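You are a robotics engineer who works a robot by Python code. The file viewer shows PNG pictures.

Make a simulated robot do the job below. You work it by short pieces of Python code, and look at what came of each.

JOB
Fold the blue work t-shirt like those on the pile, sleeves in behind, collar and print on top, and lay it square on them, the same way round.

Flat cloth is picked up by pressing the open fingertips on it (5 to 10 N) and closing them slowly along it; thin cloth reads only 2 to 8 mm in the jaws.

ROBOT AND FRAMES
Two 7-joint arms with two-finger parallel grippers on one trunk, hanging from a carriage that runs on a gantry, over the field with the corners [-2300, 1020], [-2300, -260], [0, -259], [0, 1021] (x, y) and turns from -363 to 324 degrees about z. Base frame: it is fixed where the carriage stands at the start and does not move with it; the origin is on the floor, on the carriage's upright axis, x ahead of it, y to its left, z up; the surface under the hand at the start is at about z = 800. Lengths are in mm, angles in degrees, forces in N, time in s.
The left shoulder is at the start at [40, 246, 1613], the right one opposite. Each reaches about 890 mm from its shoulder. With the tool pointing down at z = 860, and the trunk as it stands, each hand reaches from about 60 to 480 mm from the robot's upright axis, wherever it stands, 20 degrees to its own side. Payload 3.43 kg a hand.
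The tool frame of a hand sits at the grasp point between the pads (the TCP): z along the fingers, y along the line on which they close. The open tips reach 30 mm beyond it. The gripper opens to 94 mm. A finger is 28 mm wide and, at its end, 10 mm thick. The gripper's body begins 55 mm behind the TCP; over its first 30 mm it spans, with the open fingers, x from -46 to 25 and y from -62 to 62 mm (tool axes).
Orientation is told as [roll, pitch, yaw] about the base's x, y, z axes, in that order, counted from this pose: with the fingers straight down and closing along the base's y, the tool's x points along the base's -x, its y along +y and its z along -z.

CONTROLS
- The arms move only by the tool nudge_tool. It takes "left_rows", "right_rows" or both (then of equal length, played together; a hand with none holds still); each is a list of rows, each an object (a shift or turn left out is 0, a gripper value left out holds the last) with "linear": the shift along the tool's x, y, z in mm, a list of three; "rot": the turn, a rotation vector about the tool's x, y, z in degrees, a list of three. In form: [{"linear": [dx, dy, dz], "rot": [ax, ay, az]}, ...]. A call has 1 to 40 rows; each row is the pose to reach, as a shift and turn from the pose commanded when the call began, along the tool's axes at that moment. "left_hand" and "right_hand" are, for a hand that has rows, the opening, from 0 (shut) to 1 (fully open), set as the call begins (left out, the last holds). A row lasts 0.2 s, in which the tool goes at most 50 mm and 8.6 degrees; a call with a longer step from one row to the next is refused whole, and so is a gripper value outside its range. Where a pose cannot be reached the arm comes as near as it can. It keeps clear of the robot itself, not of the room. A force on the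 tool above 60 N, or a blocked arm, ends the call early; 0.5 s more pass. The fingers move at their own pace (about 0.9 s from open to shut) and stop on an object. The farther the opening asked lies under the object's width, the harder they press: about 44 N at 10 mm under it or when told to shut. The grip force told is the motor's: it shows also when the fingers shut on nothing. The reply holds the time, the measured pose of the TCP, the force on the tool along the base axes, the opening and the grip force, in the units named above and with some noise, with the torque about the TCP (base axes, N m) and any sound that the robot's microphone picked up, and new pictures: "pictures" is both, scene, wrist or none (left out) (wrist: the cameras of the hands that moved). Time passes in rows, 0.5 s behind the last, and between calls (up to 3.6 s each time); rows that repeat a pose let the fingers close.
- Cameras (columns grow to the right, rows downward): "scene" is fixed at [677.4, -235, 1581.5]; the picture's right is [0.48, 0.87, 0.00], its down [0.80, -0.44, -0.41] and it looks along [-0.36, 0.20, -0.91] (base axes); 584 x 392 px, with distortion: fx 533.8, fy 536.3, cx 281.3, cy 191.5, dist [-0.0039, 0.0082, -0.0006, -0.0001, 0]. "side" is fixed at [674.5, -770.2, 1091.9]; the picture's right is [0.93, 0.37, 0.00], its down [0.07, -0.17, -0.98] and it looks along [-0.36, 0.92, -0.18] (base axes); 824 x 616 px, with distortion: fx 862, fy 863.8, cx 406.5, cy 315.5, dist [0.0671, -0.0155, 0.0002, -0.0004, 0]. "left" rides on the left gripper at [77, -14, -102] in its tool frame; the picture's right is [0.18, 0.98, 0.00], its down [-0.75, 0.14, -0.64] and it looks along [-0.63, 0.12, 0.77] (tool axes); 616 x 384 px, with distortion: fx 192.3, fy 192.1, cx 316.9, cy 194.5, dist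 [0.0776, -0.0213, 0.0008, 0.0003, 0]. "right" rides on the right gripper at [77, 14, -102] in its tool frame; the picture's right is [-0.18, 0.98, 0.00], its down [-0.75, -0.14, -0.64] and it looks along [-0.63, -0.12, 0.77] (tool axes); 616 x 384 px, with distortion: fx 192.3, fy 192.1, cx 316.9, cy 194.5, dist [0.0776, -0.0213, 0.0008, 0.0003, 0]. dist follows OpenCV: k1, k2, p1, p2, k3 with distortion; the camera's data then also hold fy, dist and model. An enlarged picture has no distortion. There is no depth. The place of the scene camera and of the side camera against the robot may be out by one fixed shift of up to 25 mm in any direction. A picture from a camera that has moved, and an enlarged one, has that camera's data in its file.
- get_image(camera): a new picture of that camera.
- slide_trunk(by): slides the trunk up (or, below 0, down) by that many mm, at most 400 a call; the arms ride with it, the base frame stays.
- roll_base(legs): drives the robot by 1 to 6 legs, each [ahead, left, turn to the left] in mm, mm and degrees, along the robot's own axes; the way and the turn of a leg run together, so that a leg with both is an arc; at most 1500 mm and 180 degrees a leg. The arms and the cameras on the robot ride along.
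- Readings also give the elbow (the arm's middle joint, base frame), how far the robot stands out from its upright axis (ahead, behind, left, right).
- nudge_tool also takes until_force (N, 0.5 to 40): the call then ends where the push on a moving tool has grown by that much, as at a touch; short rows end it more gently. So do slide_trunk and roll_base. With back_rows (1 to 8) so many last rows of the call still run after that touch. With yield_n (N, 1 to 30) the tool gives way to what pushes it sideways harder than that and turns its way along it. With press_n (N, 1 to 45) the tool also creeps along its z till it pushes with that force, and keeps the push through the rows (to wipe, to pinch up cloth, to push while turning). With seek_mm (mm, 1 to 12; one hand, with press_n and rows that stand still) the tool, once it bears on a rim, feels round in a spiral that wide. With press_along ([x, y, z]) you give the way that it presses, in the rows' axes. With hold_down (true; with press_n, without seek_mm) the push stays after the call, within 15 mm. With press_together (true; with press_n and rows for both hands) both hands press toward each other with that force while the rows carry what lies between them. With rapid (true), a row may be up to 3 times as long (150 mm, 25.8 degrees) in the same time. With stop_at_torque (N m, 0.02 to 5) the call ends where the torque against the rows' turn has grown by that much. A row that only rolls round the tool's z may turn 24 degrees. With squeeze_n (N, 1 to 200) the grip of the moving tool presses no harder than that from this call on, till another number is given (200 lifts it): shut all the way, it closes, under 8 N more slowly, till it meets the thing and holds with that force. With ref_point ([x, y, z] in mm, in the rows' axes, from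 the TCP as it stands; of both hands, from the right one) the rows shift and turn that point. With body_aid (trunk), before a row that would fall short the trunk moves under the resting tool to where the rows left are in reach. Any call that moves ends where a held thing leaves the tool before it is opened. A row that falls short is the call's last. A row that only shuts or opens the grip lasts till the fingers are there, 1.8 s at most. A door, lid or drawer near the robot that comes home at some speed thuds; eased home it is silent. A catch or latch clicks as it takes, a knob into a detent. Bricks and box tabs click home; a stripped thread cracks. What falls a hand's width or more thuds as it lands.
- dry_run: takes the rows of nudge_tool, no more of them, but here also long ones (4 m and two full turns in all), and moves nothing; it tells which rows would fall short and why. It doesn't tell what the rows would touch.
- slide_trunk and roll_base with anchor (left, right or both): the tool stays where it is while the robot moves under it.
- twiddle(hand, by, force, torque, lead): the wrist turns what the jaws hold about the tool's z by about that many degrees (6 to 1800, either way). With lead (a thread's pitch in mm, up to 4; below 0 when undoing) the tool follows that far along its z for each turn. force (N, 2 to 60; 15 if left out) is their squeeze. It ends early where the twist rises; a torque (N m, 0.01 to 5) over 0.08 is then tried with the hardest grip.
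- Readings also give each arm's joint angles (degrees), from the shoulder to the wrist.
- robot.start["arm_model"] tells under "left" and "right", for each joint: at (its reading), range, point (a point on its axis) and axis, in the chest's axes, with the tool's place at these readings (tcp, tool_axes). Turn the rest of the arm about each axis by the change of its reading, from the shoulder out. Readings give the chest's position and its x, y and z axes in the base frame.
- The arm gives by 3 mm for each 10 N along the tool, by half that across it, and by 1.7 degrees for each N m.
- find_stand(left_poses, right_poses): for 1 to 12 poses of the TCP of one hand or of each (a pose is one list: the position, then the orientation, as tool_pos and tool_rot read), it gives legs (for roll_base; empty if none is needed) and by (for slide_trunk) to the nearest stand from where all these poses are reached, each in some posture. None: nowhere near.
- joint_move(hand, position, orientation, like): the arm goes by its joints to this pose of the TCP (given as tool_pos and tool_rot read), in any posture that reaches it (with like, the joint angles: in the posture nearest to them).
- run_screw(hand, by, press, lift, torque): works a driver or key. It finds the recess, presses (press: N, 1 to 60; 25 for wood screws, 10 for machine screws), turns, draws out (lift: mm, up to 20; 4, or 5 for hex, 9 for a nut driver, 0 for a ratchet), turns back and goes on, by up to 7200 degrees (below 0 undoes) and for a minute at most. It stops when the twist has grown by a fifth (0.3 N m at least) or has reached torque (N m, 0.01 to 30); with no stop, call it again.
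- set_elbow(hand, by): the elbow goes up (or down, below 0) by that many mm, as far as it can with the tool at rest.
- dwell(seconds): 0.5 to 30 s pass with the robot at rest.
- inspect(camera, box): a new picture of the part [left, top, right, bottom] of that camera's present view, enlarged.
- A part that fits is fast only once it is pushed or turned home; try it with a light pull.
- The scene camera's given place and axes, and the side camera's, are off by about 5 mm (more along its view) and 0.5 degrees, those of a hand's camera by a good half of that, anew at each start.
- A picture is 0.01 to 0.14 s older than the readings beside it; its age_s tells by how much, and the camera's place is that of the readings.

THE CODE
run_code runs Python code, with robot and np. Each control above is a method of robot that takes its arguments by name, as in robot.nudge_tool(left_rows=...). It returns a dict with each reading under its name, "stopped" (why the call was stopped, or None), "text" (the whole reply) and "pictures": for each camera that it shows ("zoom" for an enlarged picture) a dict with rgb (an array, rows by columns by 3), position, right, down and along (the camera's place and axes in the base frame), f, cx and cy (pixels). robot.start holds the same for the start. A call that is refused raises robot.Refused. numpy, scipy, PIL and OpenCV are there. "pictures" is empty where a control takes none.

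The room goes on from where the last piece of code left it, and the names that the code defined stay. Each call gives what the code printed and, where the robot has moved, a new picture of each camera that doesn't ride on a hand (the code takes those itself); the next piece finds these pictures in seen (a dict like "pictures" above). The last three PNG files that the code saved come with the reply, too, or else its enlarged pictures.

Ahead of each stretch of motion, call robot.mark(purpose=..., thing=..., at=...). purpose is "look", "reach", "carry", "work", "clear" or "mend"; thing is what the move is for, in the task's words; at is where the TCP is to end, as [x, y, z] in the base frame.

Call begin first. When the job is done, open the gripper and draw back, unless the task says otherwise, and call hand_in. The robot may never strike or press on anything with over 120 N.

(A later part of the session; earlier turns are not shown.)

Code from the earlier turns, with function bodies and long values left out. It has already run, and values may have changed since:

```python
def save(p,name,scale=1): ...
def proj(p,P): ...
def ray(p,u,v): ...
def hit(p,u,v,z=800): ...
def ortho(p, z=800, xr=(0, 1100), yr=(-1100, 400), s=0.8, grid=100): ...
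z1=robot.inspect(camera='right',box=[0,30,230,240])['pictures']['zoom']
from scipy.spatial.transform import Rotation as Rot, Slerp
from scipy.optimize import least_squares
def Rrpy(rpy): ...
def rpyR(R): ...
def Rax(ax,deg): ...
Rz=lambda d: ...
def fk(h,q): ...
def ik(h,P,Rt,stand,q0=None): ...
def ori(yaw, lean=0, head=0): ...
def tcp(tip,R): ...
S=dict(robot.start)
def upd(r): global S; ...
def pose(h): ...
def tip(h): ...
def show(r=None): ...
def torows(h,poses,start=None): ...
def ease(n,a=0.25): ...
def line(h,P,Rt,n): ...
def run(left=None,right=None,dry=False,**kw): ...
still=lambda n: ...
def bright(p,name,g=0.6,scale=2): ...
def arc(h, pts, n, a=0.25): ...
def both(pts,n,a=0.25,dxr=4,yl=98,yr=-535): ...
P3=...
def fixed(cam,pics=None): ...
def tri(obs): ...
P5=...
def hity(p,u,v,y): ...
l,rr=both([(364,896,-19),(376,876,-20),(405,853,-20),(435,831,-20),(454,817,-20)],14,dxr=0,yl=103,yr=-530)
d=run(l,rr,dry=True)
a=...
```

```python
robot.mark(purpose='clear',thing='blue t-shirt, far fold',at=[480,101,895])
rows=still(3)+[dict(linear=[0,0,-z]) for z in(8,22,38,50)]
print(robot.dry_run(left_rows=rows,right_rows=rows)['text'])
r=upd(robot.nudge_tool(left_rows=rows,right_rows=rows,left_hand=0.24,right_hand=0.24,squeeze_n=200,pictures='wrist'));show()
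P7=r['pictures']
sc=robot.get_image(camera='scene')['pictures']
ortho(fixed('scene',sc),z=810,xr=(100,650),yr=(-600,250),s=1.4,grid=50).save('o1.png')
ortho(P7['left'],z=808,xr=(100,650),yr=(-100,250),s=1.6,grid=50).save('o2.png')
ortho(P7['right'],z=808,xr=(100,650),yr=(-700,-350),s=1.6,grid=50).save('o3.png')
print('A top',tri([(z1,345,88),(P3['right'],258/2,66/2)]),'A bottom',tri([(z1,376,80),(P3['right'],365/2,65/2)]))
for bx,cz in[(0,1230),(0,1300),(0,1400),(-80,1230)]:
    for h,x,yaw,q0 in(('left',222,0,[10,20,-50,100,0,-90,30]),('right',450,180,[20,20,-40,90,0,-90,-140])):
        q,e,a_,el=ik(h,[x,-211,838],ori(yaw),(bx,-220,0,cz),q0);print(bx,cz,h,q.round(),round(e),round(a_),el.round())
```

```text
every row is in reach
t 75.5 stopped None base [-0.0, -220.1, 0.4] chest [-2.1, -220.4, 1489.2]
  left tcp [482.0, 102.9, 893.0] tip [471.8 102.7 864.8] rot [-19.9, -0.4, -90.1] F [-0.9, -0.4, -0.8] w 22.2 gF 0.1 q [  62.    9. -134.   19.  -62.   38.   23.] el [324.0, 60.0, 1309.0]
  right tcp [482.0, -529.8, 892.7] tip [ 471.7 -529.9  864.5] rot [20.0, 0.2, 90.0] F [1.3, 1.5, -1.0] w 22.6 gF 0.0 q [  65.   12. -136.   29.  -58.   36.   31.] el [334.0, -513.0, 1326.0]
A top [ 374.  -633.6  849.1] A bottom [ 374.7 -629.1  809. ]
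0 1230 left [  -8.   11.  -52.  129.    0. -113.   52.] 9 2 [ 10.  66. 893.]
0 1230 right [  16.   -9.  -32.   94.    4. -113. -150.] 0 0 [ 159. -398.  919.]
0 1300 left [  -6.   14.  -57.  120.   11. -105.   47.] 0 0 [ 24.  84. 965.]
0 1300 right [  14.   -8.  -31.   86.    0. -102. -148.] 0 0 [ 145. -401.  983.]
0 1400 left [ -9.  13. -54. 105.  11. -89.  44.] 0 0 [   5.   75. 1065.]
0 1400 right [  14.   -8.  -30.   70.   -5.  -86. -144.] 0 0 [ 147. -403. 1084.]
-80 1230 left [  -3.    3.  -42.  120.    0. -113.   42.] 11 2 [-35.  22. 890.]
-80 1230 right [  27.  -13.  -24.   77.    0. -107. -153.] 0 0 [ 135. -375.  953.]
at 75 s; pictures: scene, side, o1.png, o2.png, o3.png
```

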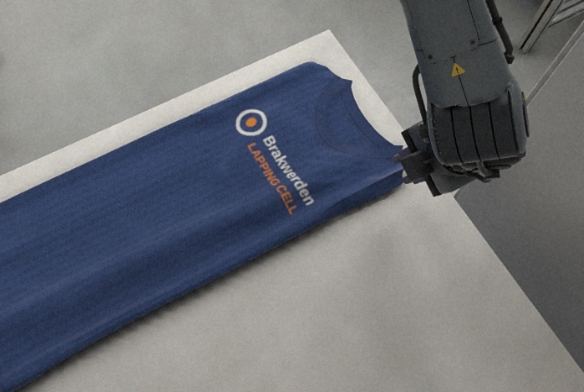

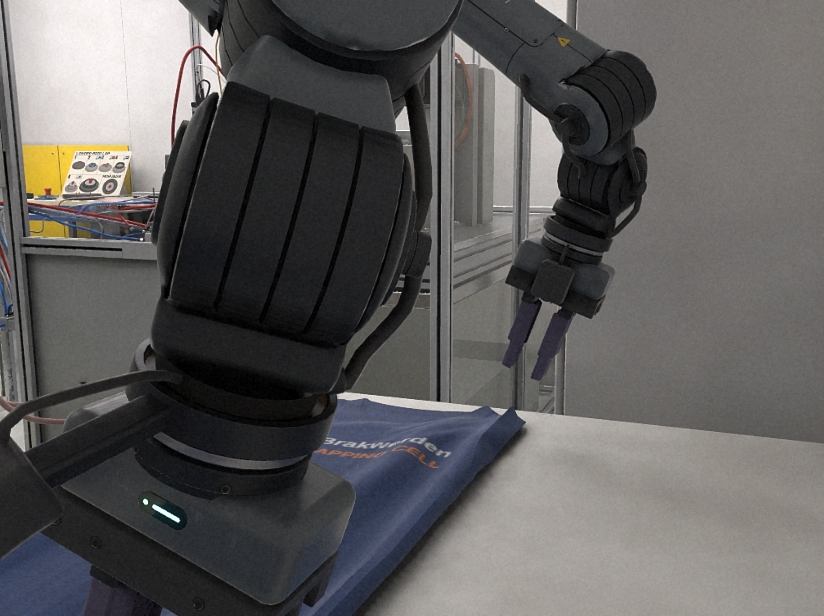

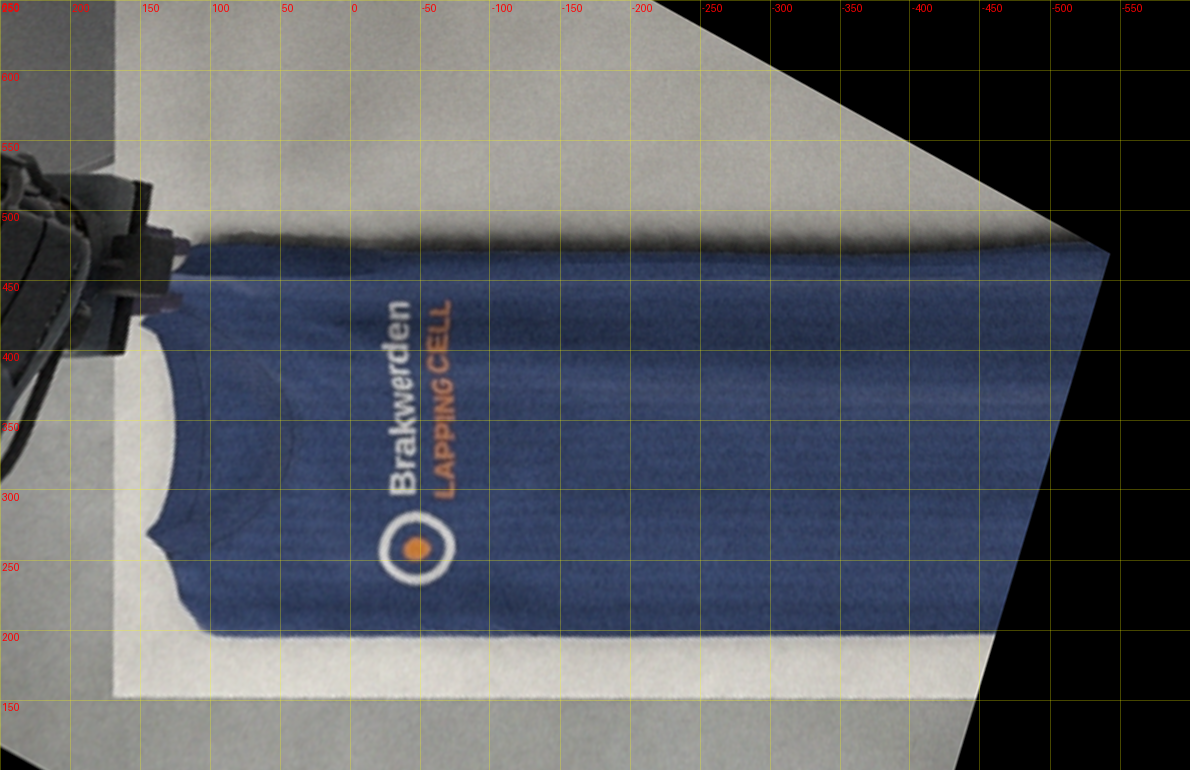

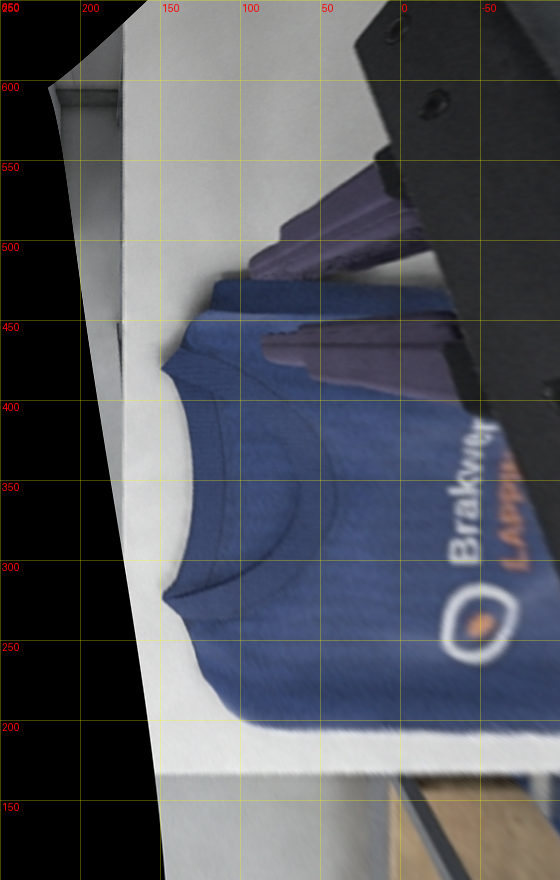

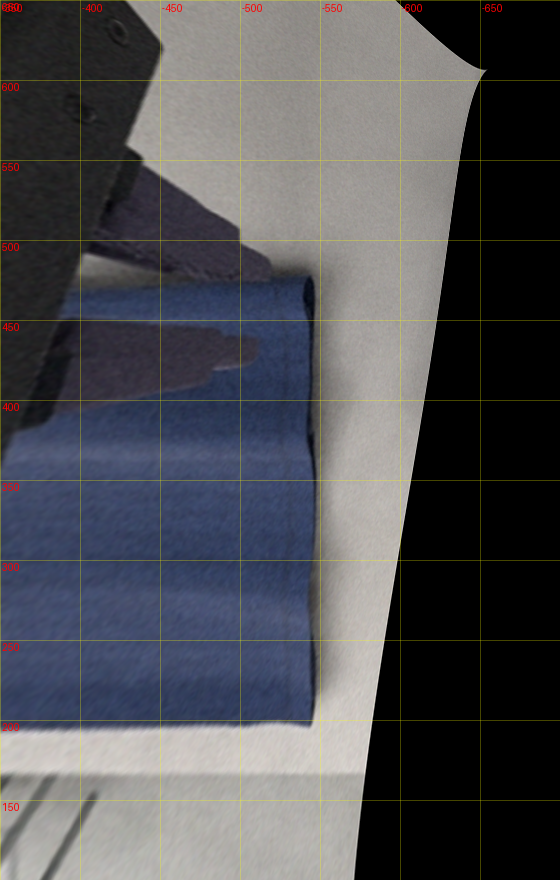

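```python
a=robot.inspect(camera='right',box=[270,60,470,185])['pictures']['zoom'];bright(a,'z1.png')
a=robot.inspect(camera='side',box=[300,380,600,616])['pictures']['zoom'];bright(a,'z2.png',0.7,1.3)
l=arc('left',[([400,20,925],ori(-65,-8)),([224,-211,960],ori(0))],18)
rr=arc('right',[([455,-440,925],ori(115,-8)),([446,-211,960],ori(180))],18)
d=run(l,rr,dry=True)
```

```text
left hand would fall short: row 16, 17, 18 (row 16: joint 5, 7 at its end (1 is at the shoulder); short by 19.0 mm and 4.0 degrees; another posture of the arm reaches the last pose; with body_aid the robot looks for a place from which the rows are in reach)
at 75 s; pictures: scene, side, z1.png, z2.png
```

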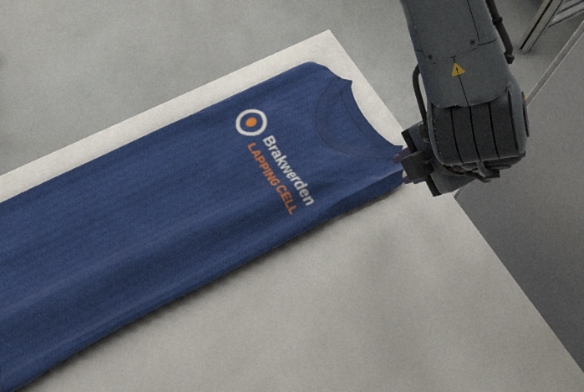

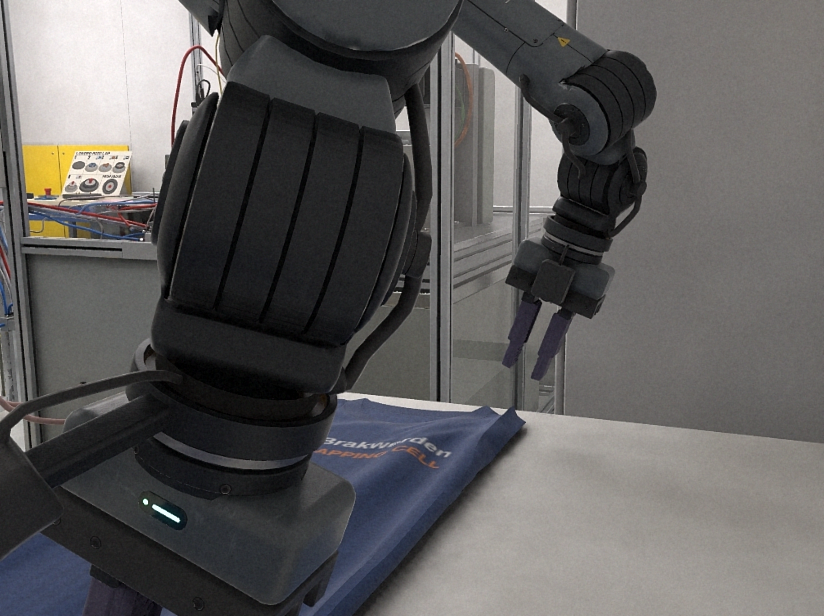

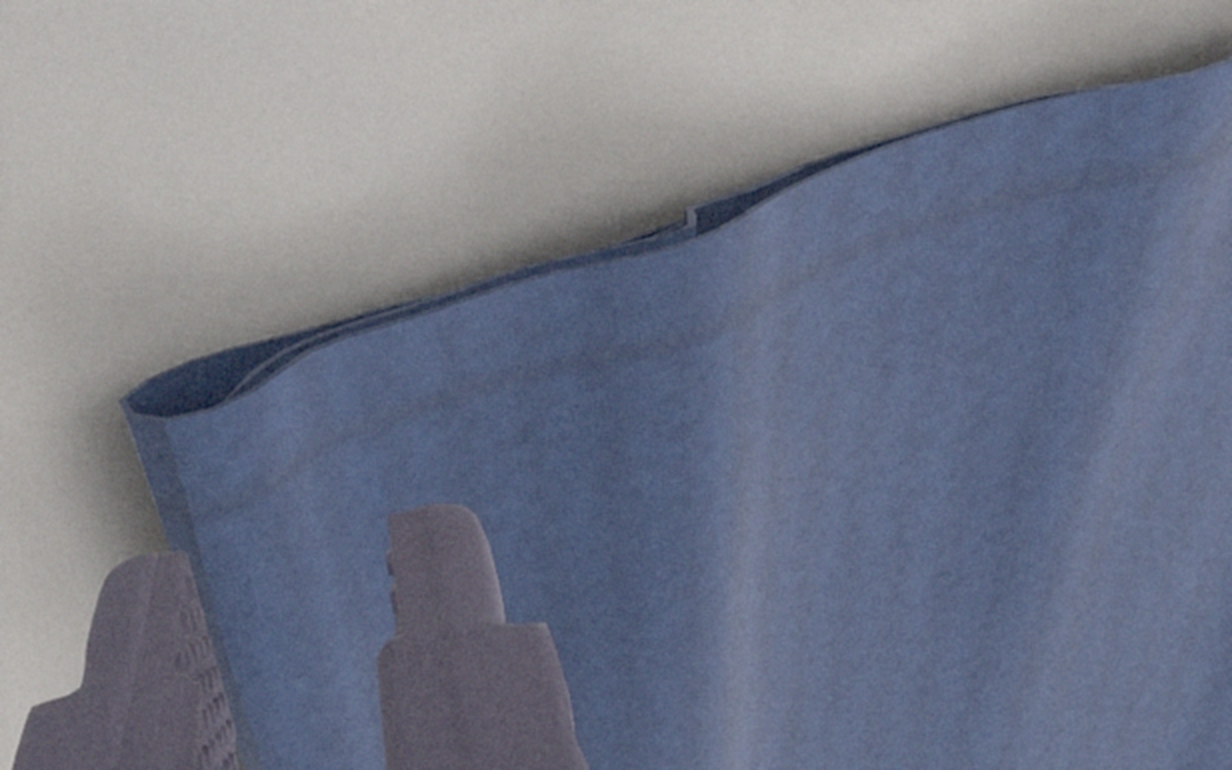

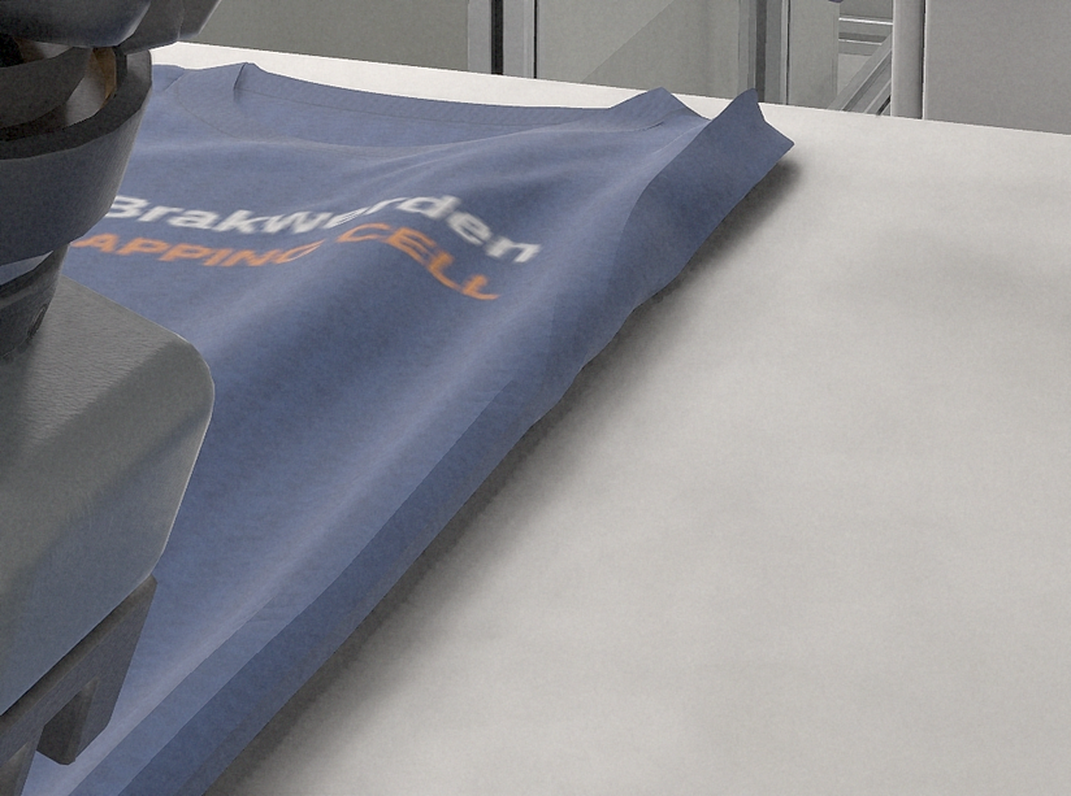

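```python
stand=(-2.1,-220.4,0.1,1489.2)
tg=dict(left=([229,-211,1060],ori(0),[-6,18,-57,120,11,-105,47]),right=([437,-211,1060],ori(180),[14,4,-40,86,0,-102,-148]))
QT={}
for h,(P,Rt,q0) in tg.items():
    q,e,a_,el=ik(h,P,Rt,stand,q0);QT[h]=q;print(h,q.round(),e,el)
    qs=np.array(S[h+'_joint angles'])
    for s in np.linspace(0,1,9):
        p,R,pts=fk(h,qs+(q-qs)*s);print('   tip',p+30*R[:,2]+[stand[0],stand[1],stand[3]],'z axis',(R[:,2]*100).round())
l=arc('left',[([430,40,950],ori(-70,-8)),([229,-211,1030],ori(0))],18)
rr=arc('right',[([455,-460,950],ori(110,-8)),([437,-211,1030],ori(180))],18)
d=run(l,rr,dry=True)
```

```text
left [  -4.   13.  -56.  123.   11. -111.   46.] 0.0006881748839907957 [  32.8   76.5 1152.8]
   tip [472.3 101.7 864.6] z axis [-34.  -0. -94.]
   tip [394.   18.  772.7] z axis [-32.  -1. -95.]
   tip [326.1 -92.  725.7] z axis [-22. -10. -97.]
   tip [ 279.5 -205.2  729.5] z axis [ -8. -22. -97.]
   tip [ 260.5 -293.1  775.7] z axis [  8. -30. -95.]
   tip [ 263.6 -334.3  844.1] z axis [ 22. -29. -93.]
   tip [ 271.1 -324.2  914.2] z axis [ 28. -20. -94.]
   tip [ 263.2 -275.9  975.3] z axis [ 20.  -7. -98.]
   tip [ 229.  -211.4 1030. ] z axis [   0.   -0. -100.]
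right [  13.   -8.  -33.   92.    4. -108. -150.] 0.0007541868879528835 [ 141.2 -405.  1170.8]
   tip [ 471.1 -531.2  864.7] z axis [-34.   0. -94.]
   tip [ 446.7 -411.5  803.2] z axis [-23.   7. -97.]
   tip [ 431.7 -280.1  784.2] z axis [ -7.  20. -98.]
   tip [ 431.7 -162.7  809.3] z axis [ 12.  31. -94.]
   tip [447.9 -84.6 865.2] z axis [ 30.  35. -89.]
   tip [471.9 -60.  929.3] z axis [ 42.  28. -86.]
   tip [487.5 -86.1 981. ] z axis [ 43.  15. -89.]
   tip [ 478.1 -144.7 1012.4] z axis [ 28.   2. -96.]
   tip [ 437.  -211.8 1030. ] z axis [   0.   -0. -100.]
left hand would fall short: row 14, 15, 16, 17, 18 (row 14: joint 5, 7 at its end (1 is at the shoulder); short by 4.0 mm and 1.0 degrees; another posture of the arm reaches the last pose; with body_aid the robot looks for a place from which the rows are in reach)
at 75 s; pictures: scene, side
```

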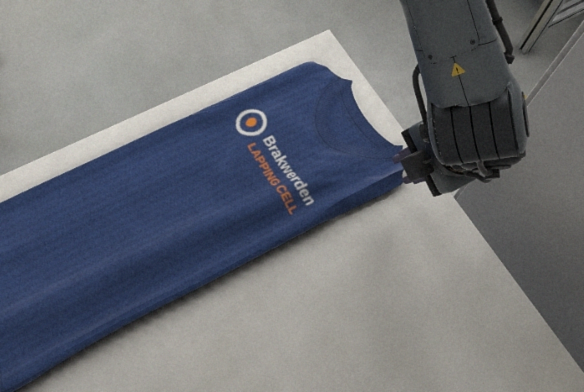

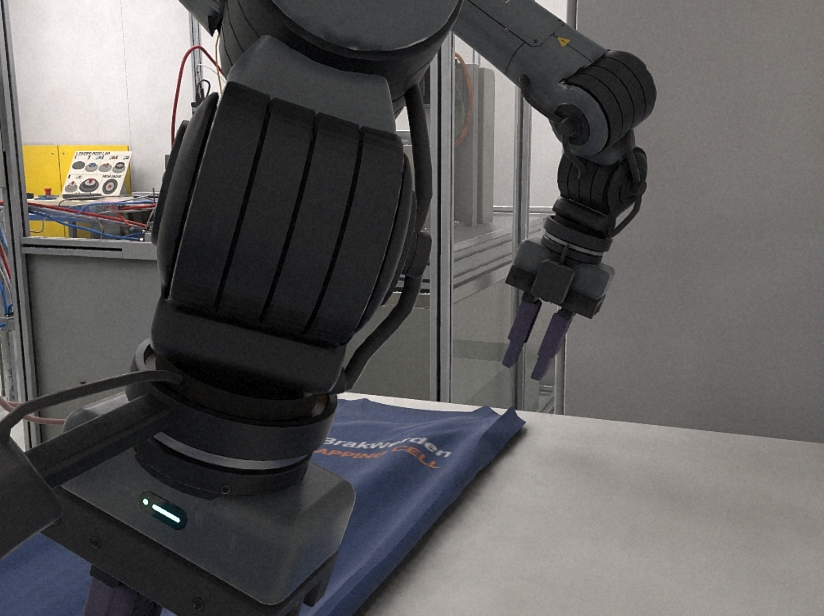

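```python
robot.mark(purpose='reach',thing='blue t-shirt, both edges at mid-length',at=[229,-211,838])
r=upd(robot.set_elbow(hand='left',by=-100));show()
l=arc('left',[([400,20,950],ori(-65,-8)),([229,-211,1030],ori(0))],18)
rr=arc('right',[([455,-440,950],ori(115,-8)),([437,-211,1030],ori(180))],18)
d=run(l,rr,dry=True)
if 'every row' in d['text']:
    r=run(l,rr,left_hand=0.85,right_hand=0.85,pictures='wrist');show()
    P8=r['pictures']
    bright(P8['left'],'l.png',0.8);bright(P8['right'],'r.png',0.7)
    ortho(P8['right'],z=810,xr=(100,650),yr=(-900,250),s=1.1,grid=50).save('o3.png')
```

```text
t 76.4 stopped None base [-0.0, -220.1, 0.4] chest [-2.1, -220.2, 1489.4]
  left tcp [481.7, 103.5, 893.1] tip [471.4 103.3 864.9] rot [-20.0, -0.4, -90.1] F [-0.3, -0.8, -0.1] w 22.2 gF 0.0 q [  56.    4. -141.    6.  -63.   48.   20.] el [307.0, 29.0, 1282.0]
  right tcp [481.8, -529.3, 892.4] tip [ 471.5 -529.3  864.2] rot [20.0, 0.1, 90.0] F [1.6, 1.5, -0.7] w 22.6 gF 0.1 q [  65.   12. -136.   29.  -58.   36.   31.] el [333.0, -512.0, 1326.0]
left hand would fall short: row 14, 15, 16, 17, 18 (row 14: joint 5, 7 at its end (1 is at the shoulder); short by 7.0 mm and 1.0 degrees; another posture of the arm reaches the last pose; with body_aid the robot looks for a place from which the rows are in reach)
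at 76 s; pictures: scene, side
```

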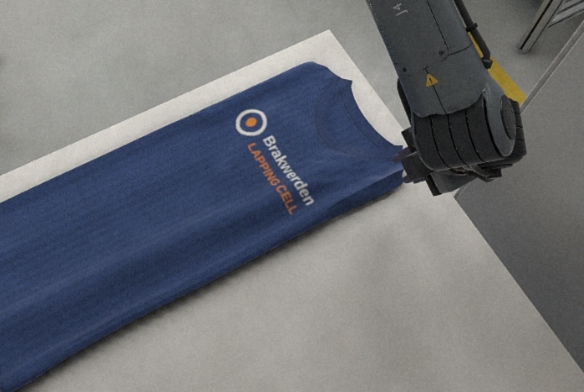

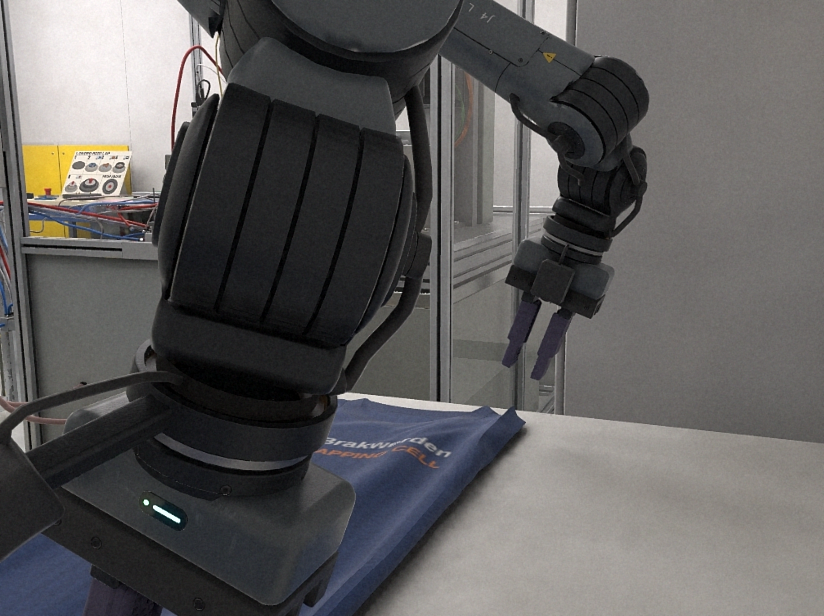

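```python
def ikfix(h,P,Rt,stand,q0,j,val):
    x,y,hd,cz=stand;Rb=Rz(hd);Pc=Rb.T@(np.array(P,float)-[x,y,cz]);Rc=Rb.T@Rt
    def f(q):
        p,R,_=fk(h,q);return np.r_[p-Pc,Rot.from_matrix(R.T@Rc).as_rotvec()*300,(q[j]-val)*5]
    s=least_squares(f,q0);p,R,pts=fk(h,s.x);return s.x,np.linalg.norm(s.fun),Rb@pts[3]+[x,y,cz]
def ikel(h,P,Rt,stand,q0,ez):
    x,y,hd,cz=stand;Rb=Rz(hd);Pc=Rb.T@(np.array(P,float)-[x,y,cz]);Rc=Rb.T@Rt
    def f(q):
        p,R,pts=fk(h,q);return np.r_[p-Pc,Rot.from_matrix(R.T@Rc).as_rotvec()*300,(pts[3][2]+cz-ez)*0.3]
    s=least_squares(f,q0);p,R,pts=fk(h,s.x);return s.x,np.linalg.norm(s.fun),Rb@pts[3]+[x,y,cz]
for P,yaw in[([330,-80,1015],-40),([280,-150,1040],-20),([229,-211,1060],0)]:
    print(P);q=np.array([70,50,-105,100,-75,0,100.])
    for ez in(1450,1400,1350,1300,1250,1200,1170):
        q,e,el=ikel('left',P,ori(yaw),stand,q,ez);print('  ',q.round(),round(e),el.round())
```

```text
[330, -80, 1015]
   [  86.   26. -129.  114.  -53.  -18.  133.] 0 [ 352.  151. 1450.]
   [  75.   32. -114.  113.  -65.  -23.  128.] 0 [ 327.  181. 1400.]
   [ 63.  35. -98. 111. -76. -29. 124.] 0 [ 297.  196. 1350.]
   [ 49.  35. -80. 110. -87. -36. 120.] 0 [ 263.  196. 1300.]
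   [ 35.  31. -62. 108. -99. -44. 118.] 0 [ 225.  179. 1250.]
   [  22.   22.  -42.  104. -118.  -55.  119.] 0 [ 182.  132. 1200.]
   [  15.    6.  -25.   99. -148.  -67.  133.] 0 [ 153.   50. 1170.]
[280, -150, 1040]
   [  86.   13. -125.  119.  -59.  -20.  171.] 0 [ 371.   80. 1450.]
   [  76.   19. -114.  118.  -71.  -24.  167.] 0 [ 355.  110. 1400.]
   [  66.   22. -101.  116.  -81.  -29.  164.] 0 [ 331.  127. 1350.]
   [ 54.  23. -88. 115. -93. -35. 162.] 0 [ 299.  132. 1300.]
   [  41.   21.  -73.  113. -106.  -42.  161.] 0 [ 259.  122. 1250.]
   [  27.   14.  -56.  110. -126.  -52.  164.] 0 [ 207.   85. 1200.]
   [  16.    2.  -42.  106. -155.  -61.  178.] 0 [ 155.   17. 1170.]
[229, -211, 1060]
   [  86.    0. -121.  120.  -64.  -19.  207.] 0 [ 375.    2. 1450.]
   [  77.    5. -113.  119.  -75.  -23.  204.] 0 [ 366.   28. 1400.]
   [  67.    8. -103.  118.  -86.  -28.  201.] 0 [ 347.   46. 1350.]
   [ 56.  10. -93. 116. -98. -34. 200.] 0 [ 319.   55. 1300.]
   [  44.    9.  -81.  114. -112.  -40.  199.] 0 [ 278.   51. 1250.]
   [  30.    4.  -67.  111. -132.  -49.  204.] 0 [ 217.   23. 1200.]
   [  13.   -8.  -53.  108. -168.  -58.  223.] 0 [ 133.  -43. 1170.]
at 76 s; pictures: none, as the robot has not moved
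```

```python
for T,yaw,le,hd in[([380,0,870],-60,0,0),([330,-70,870],-40,0,0),([400,0,900],-60,15,-10),([360,-60,920],-40,20,-20),([330,-110,950],-30,25,-40)]:
    Rt=ori(yaw,le,hd);P=tcp(T,Rt);print(T,le);q=np.array([60,30,-105,80,-70,0,90.])
    for j3 in(-120,-100,-80,-60,-45,-30,-15):
        q,e,el=ikfix('left',P,Rt,stand,q,2,j3);print('  ',q.round(),round(e),el.round())
```

```text
[380, 0, 870] 0
   [  67.   35. -120.   90.  -46.  -19.   83.] 0 [ 301.  197. 1360.]
   [  54.   39. -100.   88.  -55.  -26.   73.] 0 [ 264.  215. 1320.]
   [ 41.  40. -80.  87. -62. -34.  65.] 0 [ 227.  218. 1282.]
   [ 29.  37. -60.  85. -68. -43.  56.] 0 [ 190.  208. 1245.]
   [ 20.  33. -45.  84. -72. -51.  49.] 0 [ 161.  190. 1218.]
   [ 13.  26. -30.  83. -75. -60.  41.] 0 [ 132.  162. 1192.]
   [  6.  18. -15.  83. -75. -71.  28.] 0 [ 102.  122. 1169.]
[330, -70, 870] 0
   [  65.   28. -120.   95.  -49.  -26.  114.] 0 [ 313.  160. 1341.]
   [  51.   33. -100.   94.  -58.  -34.  104.] 0 [ 269.  184. 1296.]
   [ 37.  34. -80.  92. -66. -42.  95.] 0 [ 223.  188. 1255.]
   [ 24.  31. -60.  91. -72. -52.  85.] 0 [ 175.  177. 1217.]
   [ 15.  26. -45.  90. -75. -60.  77.] 0 [ 137.  156. 1191.]
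   [  6.  19. -30.  90. -77. -70.  66.] 0 [  98.  123. 1169.]
   [ -4.  10. -15.  92. -65. -81.  40.] 0 [  45.   75. 1153.]
[400, 0, 900] 15
   [  67.   43. -120.  101.  -33.  -34.   76.] 0 [ 275.  239. 1371.]
   [  53.   48. -100.  101.  -39.  -38.   67.] 0 [ 233.  256. 1333.]
   [ 38.  48. -80. 100. -44. -43.  57.] 0 [ 193.  259. 1297.]
   [ 23.  46. -60. 100. -48. -48.  47.] 0 [ 152.  251. 1261.]
   [ 13.  41. -45.  99. -50. -52.  38.] 0 [ 118.  234. 1232.]
   [  3.  34. -30.  99. -51. -58.  26.] 0 [  80.  204. 1202.]
   [ -6.  23. -15. 100. -47. -65.   7.] 0 [  37.  151. 1173.]
[360, -60, 920] 20
   [  64.   42. -120.  111.  -28.  -45.   98.] 0 [ 273.  234. 1359.]
   [  49.   47. -100.  110.  -33.  -48.   86.] 0 [ 223.  254. 1318.]
   [ 32.  48. -80. 110. -36. -51.  76.] 0 [ 175.  258. 1282.]
   [ 16.  46. -60. 110. -38. -55.  64.] 0 [ 123.  249. 1247.]
   [  4.  40. -45. 110. -38. -58.  53.] 0 [  79.  229. 1219.]
   [ -7.  31. -30. 110. -36. -62.  36.] 0 [  27.  189. 1191.]
   [-18.  15. -15. 111. -23. -67.   3.] 0 [ -38.  104. 1167.]
[330, -110, 950] 25
   [  63.   44. -120.  118.  -19.  -45.  103.] 0 [ 263.  243. 1357.]
   [  47.   49. -100.  118.  -25.  -47.   93.] 0 [ 212.  262. 1316.]
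   [ 30.  50. -80. 118. -29. -49.  84.] 0 [ 162.  264. 1281.]
   [ 13.  47. -60. 117. -34. -52.  74.] 0 [ 109.  253. 1246.]
   [  1.  41. -45. 117. -37. -54.  65.] 0 [  63.  231. 1219.]
   [-11.  31. -30. 117. -39. -58.  52.] 0 [   9.  189. 1192.]
   [-21.  16. -15. 117. -39. -63.  30.] 0 [ -51.  109. 1171.]
at 76 s; pictures: none, as the robot has not moved
```

```python
def pair(c,head,lean,half=104):
    u=np.array([np.cos(np.radians(head)),np.sin(np.radians(head)),0]);n=np.array([-u[1],u[0],0]);o={}
    for h,s,yaw in(('left',1,head-90),('right',-1,head+90)):
        R=ori(yaw,lean,head);o[h]=(tcp(np.array(c,float)+n*half*s,R),R)
    return o
F=np.array([336,-765,0]);u=np.array([np.cos(np.radians(-15.2)),np.sin(np.radians(-15.2)),0])
def sim(hd,qL,qR):
    c0=np.array([0,-259,0])+Rz(hd)@np.array([333,9,1140]);c1=F+u*150+[0,0,1195]
    seq=[]
    for s in np.linspace(0,1,7): seq.append((c0+(c1-c0)*s,90+hd+(-15.2-90-hd)*s,55*s,1628))
    for cz in(1500,1400,1290): seq.append((c1,-15.2,55,cz))
    for d,z,le in[(250,1195,70),(340,1190,85),(260,1095,75),(170,1010,65),(30,868,50)]: seq.append((F+u*d+[0,0,z],-15.2,le,1290))
    q=dict(left=np.array(qL,float),right=np.array(qR,float))
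    for c,head,le,cz in seq:
        o=pair(c,head,le);s=''
        for h in q:
            q[h],e,a_,el=ik(h,*o[h],(0,-259,hd,cz),q[h]);s+=f' | {q[h].round()} {e:.0f} {a_:.0f} {el.round()}'
        print(c.round(),round(head),round(le),cz,s)
sim(-34,[-4,13,-56,123,11,-111,46],[13,-8,-33,92,4,-108,-150])
print()
qq,e,a_,el=ik('right',[437,-211,1060],ori(180),stand,[80,30,-110,90,-75,-10,-20]);print(qq,e)
sim(-34,[-4,13,-56,123,11,-111,46],qq)
```

```text
[ 281. -438. 1140.] 56 0 1628  | [  -5.   14.  -56.  120.   11. -106.   46.] 0 0 [ 190.  -25. 1292.] | [  12.   -7.  -33.   89.    4. -103. -150.] 0 0 [   9. -491. 1307.]
[ 314. -499. 1149.] 44 9 1628  | [   4.    6.  -54.  109.    0. -113.   41.] 1 0 [ 213.  -94. 1291.] | [  13.  -11.  -15.   88.    5.  -99. -156.] 0 0 [  23. -482. 1312.]
[ 348. -560. 1158.] 32 18 1628  | [  17.    3.  -59.   97.   -0. -113.   32.] 6 1 [ 258. -149. 1307.] | [  17.  -16.    3.   86.    6.  -94. -161.] 0 0 [  50. -478. 1325.]
[ 381. -621. 1168.] 20 28 1628  | [  27.   -1.  -62.   86.   -6. -111.   27.] 0 0 [ 291. -200. 1334.] | [  23.  -20.   20.   82.    5.  -88. -164.] 0 0 [  83. -483. 1344.]
[ 414. -682. 1177.] 9 37 1628  | [  38.   -4.  -68.   73.  -10. -103.   23.] 0 0 [ 320. -241. 1370.] | [  30.  -21.   36.   78.  -10.  -80. -152.] 0 0 [ 104. -501. 1359.]
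[ 447. -743. 1186.] -3 46 1628  | [ 48.  -7. -77.  60. -12. -89.  20.] 0 0 [ 340. -279. 1413.] | [  35.  -21.   48.   73.  -13.  -69. -151.] 0 0 [ 121. -518. 1375.]
[ 481. -804. 1195.] -15 55 1628  | [ 57. -14. -89.  42.  -8. -71.  16.] 0 0 [ 333. -319. 1452.] | [  40.  -20.   57.   67.  -16.  -55. -148.] 0 0 [ 130. -536. 1387.]
[ 481. -804. 1195.] -15 55 1500  | [ 61.  -7. -75.  63. -15. -86.  10.] 0 0 [ 376. -300. 1344.] | [  41.  -21.   45.   83.  -15.  -70. -136.] 0 0 [ 140. -529. 1268.]
[ 481. -804. 1195.] -15 55 1400  | [ 63.  -7. -63.  70. -19. -95.   3.] 0 0 [ 382. -306. 1263.] | [  45.  -20.   39.   90.  -11.  -81. -131.] 0 0 [ 154. -546. 1188.]
[ 481. -804. 1195.] -15 55 1290  | [  69.  -11.  -52.   71.  -22. -102.   -5.] 0 0 [ 378. -327. 1188.] | [  53.  -15.   32.   91.   -8.  -91. -125.] 0 0 [ 171. -581. 1114.]
[ 577. -831. 1195.] -15 70 1290  | [ 79.  -6. -72.  57. -13. -83.  -0.] 0 0 [ 406. -317. 1235.] | [  59.  -18.   41.   72.  -14.  -65. -128.] 0 0 [ 187. -581. 1143.]
[ 664. -854. 1190.] -15 85 1290  | [ 83. -16. -92.  25.   1. -60.   4.] 0 0 [ 362. -356. 1250.] | [  69.  -10.   51.   39.  -21.  -34. -134.] 0 0 [ 183. -634. 1185.]
[ 587. -833. 1095.] -15 75 1290  | [ 75.  -7. -89.  50.  -1. -76.   4.] 0 0 [ 395. -319. 1204.] | [  54.  -18.   51.   65.  -25.  -51. -131.] 0 0 [ 172. -573. 1113.]
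[ 500. -810. 1010.] -15 65 1290  | [ 65.  -6. -86.  63.  -1. -85.   5.] 0 0 [ 387. -302. 1153.] | [  42.  -21.   51.   81.  -31.  -62. -126.] 0 0 [ 144. -534. 1062.]
[ 365. -773.  868.] -15 50 1290  | [ 50.  -9. -87.  66.   1. -89.   9.] 0 0 [ 333. -288. 1077.] | [  27.  -21.   56.   91.  -43.  -69. -122.] 0 0 [  84. -495. 1007.]

[  78.3    6.4 -104.2   82.8  -73.2   -9.6  -13.5] 0.0021984158737886556
[ 281. -438. 1140.] 56 0 1628  | [  -5.   14.  -56.  120.   11. -106.   46.] 0 0 [ 190.  -25. 1292.] | [  76.    5. -106.   80.  -70.  -11.  -16.] 0 0 [ 166. -670. 1536.]
[ 314. -499. 1149.] 44 9 1628  | [   4.    6.  -54.  109.    0. -113.   41.] 1 0 [ 213.  -94. 1291.] | [  75.   19. -102.   81.  -62.   -8.  -18.] 0 0 [ 115. -730. 1538.]
[ 348. -560. 1158.] 32 18 1628  | [  17.    3.  -59.   97.   -0. -113.   32.] 6 1 [ 258. -149. 1307.] | [ 74.  29. -99.  80. -53.  -5. -19.] 0 0 [  65. -766. 1536.]
[ 381. -621. 1168.] 20 28 1628  | [  27.   -1.  -62.   86.   -6. -111.   27.] 0 0 [ 291. -200. 1334.] | [ 71.  37. -95.  78. -44.  -4. -18.] 0 0 [  22. -786. 1530.]
[ 414. -682. 1177.] 9 37 1628  | [  38.   -4.  -68.   73.  -10. -103.   23.] 0 0 [ 320. -241. 1370.] | [ 67.  42. -91.  75. -33.  -3. -16.] 0 0 [ -10. -794. 1520.]
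[ 447. -743. 1186.] -3 46 1628  | [ 48.  -7. -77.  60. -12. -89.  20.] 0 0 [ 340. -279. 1413.] | [ 62.  44. -88.  72. -21.  -5. -13.] 0 0 [ -30. -794. 1506.]
[ 481. -804. 1195.] -15 55 1628  | [ 57. -14. -89.  42.  -8. -71.  16.] 0 0 [ 333. -319. 1452.] | [ 58.  44. -85.  67.  -9.  -9. -11.] 0 0 [ -34. -788. 1489.]
[ 481. -804. 1195.] -15 55 1500  | [ 61.  -7. -75.  63. -15. -86.  10.] 0 0 [ 376. -300. 1344.] | [ 68.  52. -80.  82. -24. -15.  -5.] 0 0 [ -62. -813. 1417.]
[ 481. -804. 1195.] -15 55 1400  | [ 63.  -7. -63.  70. -19. -95.   3.] 0 0 [ 382. -306. 1263.] | [ 77.  54. -76.  87. -37. -16.   1.] 0 0 [ -67. -821. 1357.]
[ 481. -804. 1195.] -15 55 1290  | [  69.  -11.  -52.   71.  -22. -102.   -5.] 0 0 [ 378. -327. 1188.] | [ 88.  53. -73.  86. -51. -13.   7.] 0 0 [ -56. -822. 1291.]
[ 577. -831. 1195.] -15 70 1290  | [ 79.  -6. -72.  57. -13. -83.  -0.] 0 0 [ 406. -317. 1235.] | [ 82.  43. -75.  71. -26. -12.  -5.] 0 0 [   1. -808. 1263.]
[ 664. -854. 1190.] -15 85 1290  | [ 83. -16. -92.  25.   1. -60.   4.] 0 0 [ 362. -356. 1250.] | [ 78.  25. -76.  42.  -4.   2. -14.] 0 0 [  92. -758. 1233.]
[ 587. -833. 1095.] -15 75 1290  | [ 75.  -7. -89.  50.  -1. -76.   4.] 0 0 [ 395. -319. 1204.] | [ 71.  40. -78.  66.  -7.  -8. -11.] 0 0 [   6. -796. 1207.]
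[ 500. -810. 1010.] -15 65 1290  | [ 65.  -6. -86.  63.  -1. -85.   5.] 0 0 [ 387. -302. 1153.] | [ 66.  52. -81.  82. -11. -14.  -8.] 0 0 [ -65. -811. 1199.]
[ 365. -773.  868.] -15 50 1290  | [ 50.  -9. -87.  66.   1. -89.   9.] 0 0 [ 333. -288. 1077.] | [ 56.  63. -88.  94. -10. -16.  -8.] 0 0 [-138. -809. 1189.]
at 76 s; pictures: none, as the robot has not moved
```

```python
l=arc('left',[([345,-55,885],ori(-42,8,-30))],11)
rr=arc('right',[([452,-380,915],ori(135,0))],11)
d=run(l,rr,dry=True)
assert 'every row' in d['text']
r=run(l,rr,left_hand=0.85,right_hand=0.85);show()
r=upd(robot.set_elbow(hand='left',by=-(S['left_elbow'][2]-1160)));show()
l=arc('left',[([229,-211,1030],ori(0))],11)
rr=arc('right',[([437,-211,1030],ori(180))],11)
d=run(l,rr,dry=True)
if 'every row' in d['text']:
    r=run(l,rr,pictures='wrist');show()
    P8=r['pictures']
    bright(P8['left'],'l.png',0.8);bright(P8['right'],'r.png',0.7)
    ortho(P8['right'],z=810,xr=(100,650),yr=(-900,250),s=1.1,grid=50).save('o3.png')
```

```text
every row is in reach
t 79.7 stopped None base [-0.0, -220.1, 0.4] chest [-2.1, -220.2, 1489.1]
  left tcp [341.3, -54.0, 913.7] tip [345.1 -56.  884. ] rot [2.0, -7.9, -42.1] F [0.3, 0.5, -0.9] w 80.3 gF 0.1 q [ 45.  41. -92. 100. -50. -40.  91.] el [231.0, 226.0, 1293.0]
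  right tcp [451.4, -380.0, 945.2] tip [ 451.3 -380.   915.2] rot [0.1, -0.2, 135.2] F [-0.8, 1.0, -1.9] w 80.1 gF 0.0 q [  77.   22. -124.   82.  -50.   -7.   16.] el [350.0, -570.0, 1398.0]
t 82.0 stopped None base [-0.0, -220.1, 0.4] chest [-2.0, -220.1, 1489.3]
  left tcp [341.7, -53.5, 913.7] tip [345.4 -55.5 884. ] rot [2.0, -7.8, -42.1] F [-1.0, -0.5, -0.8] w 80.3 gF 0.1 q [ -4.  20. -21.  99. -58. -70.  40.] el [41.0, 131.1, 1166.0]
  right tcp [451.6, -379.9, 945.1] tip [ 451.5 -379.9  915.1] rot [0.1, -0.2, 135.1] F [-0.9, 0.5, -0.6] w 80.1 gF 0.0 q [  77.   22. -124.   82.  -50.   -7.   16.] el [350.0, -570.0, 1398.0]
every row is in reach
t 84.6 stopped None base [-0.0, -220.1, 0.4] chest [-2.0, -220.3, 1489.2]
  left tcp [228.7, -211.5, 1060.4] tip [ 228.7 -211.4 1030.4] rot [0.1, 0.0, 0.0] F [0.5, -0.7, -1.1] w 80.3 gF 0.0 q [ -20.   -6.  -31.  122.  -42. -113.   68.] el [-52.0, -28.0, 1165.0]
  right tcp [437.2, -211.4, 1059.9] tip [ 437.3 -211.4 1029.9] rot [0.0, 0.1, 180.0] F [-0.4, 0.3, -0.3] w 80.1 gF 0.1 q [  90.    2. -121.   86.  -59.    2.   -5.] el [378.0, -449.0, 1474.0]
at 85 s; pictures: scene, side, l.png, r.png, o3.png
```

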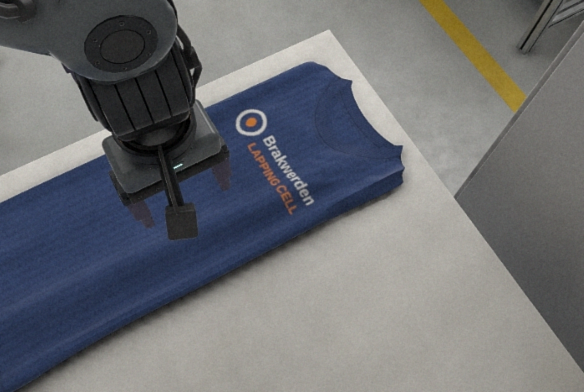

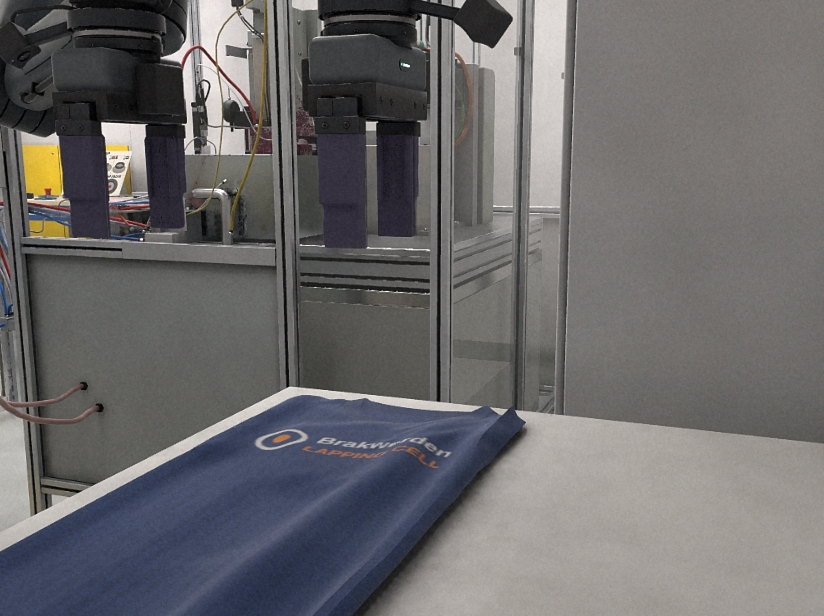

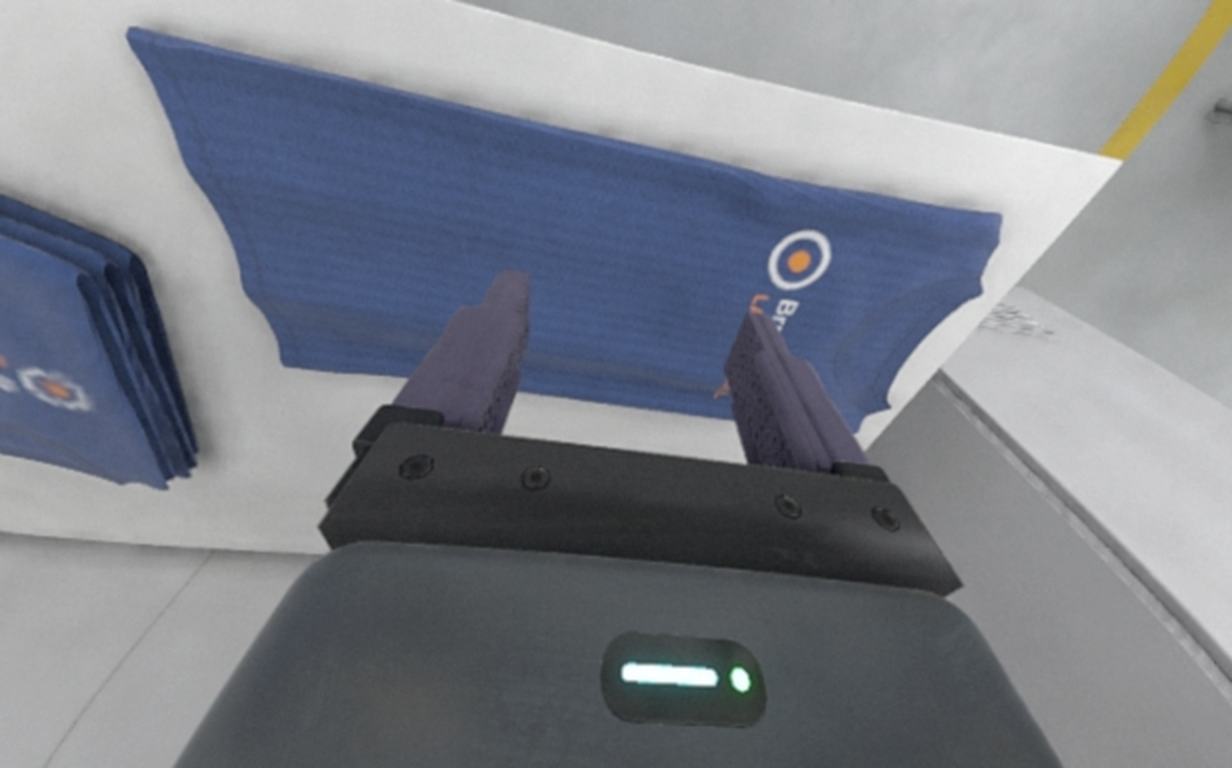

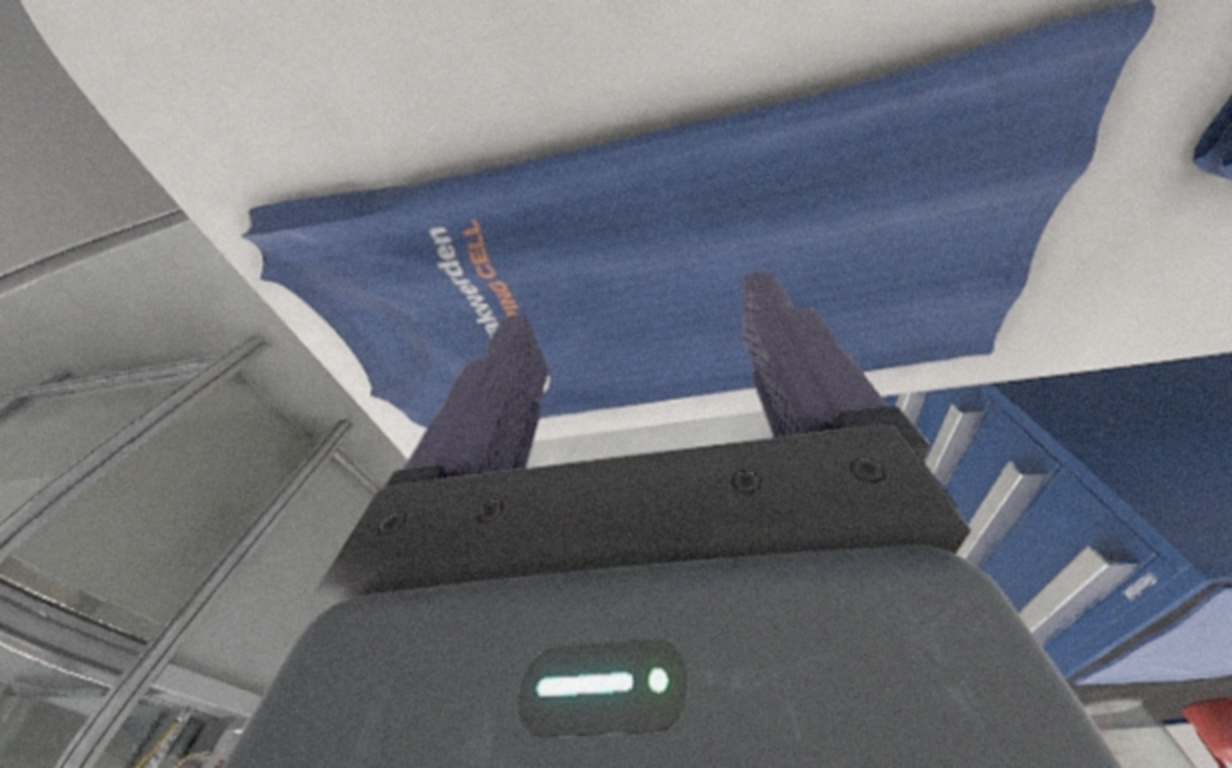

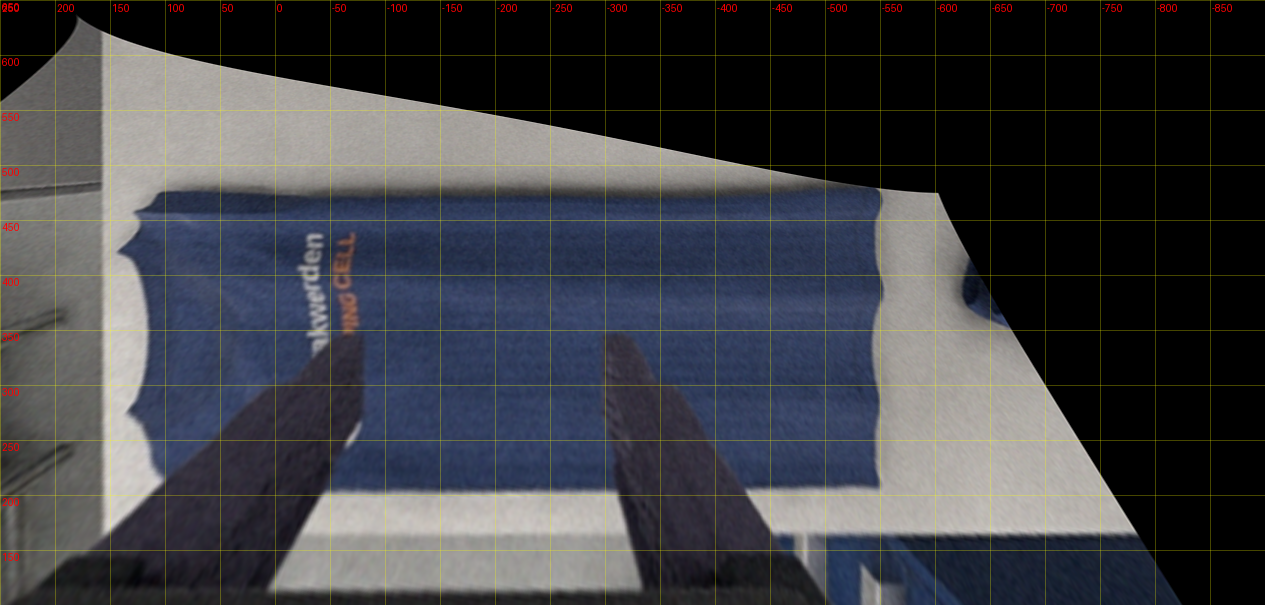

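```python
zl=robot.inspect(camera='left',box=[0,80,130,260])['pictures']['zoom'];bright(zl,'z1.png',0.8,2)
print('A',tri([(z1,345,88),(P8['left'],82/2,277/2)]),'B',tri([(z1,447,332),(P8['left'],165/2,488/2)]),'logo',tri([(z1,353,238),(P8['left'],55/2,388/2)]),'Bbot',tri([(z1,459,312),(P8['left'],197/2,458/2)]))
ortho(zl,z=842,xr=(200,800),yr=(-1100,-500),s=1.6,grid=50).save('o1.png')
ortho(P8['left'],z=810,xr=(100,650),yr=(-900,250),s=1.1,grid=50).save('o3.png')
```

```text
A [ 373.1 -631.2  851. ] B [ 673.1 -715.4  849.7] logo [ 510.5 -735.1  850.2] Bbot [ 677.9 -721.6  799. ]
at 85 s; pictures: z1.png, o1.png, o3.png
```

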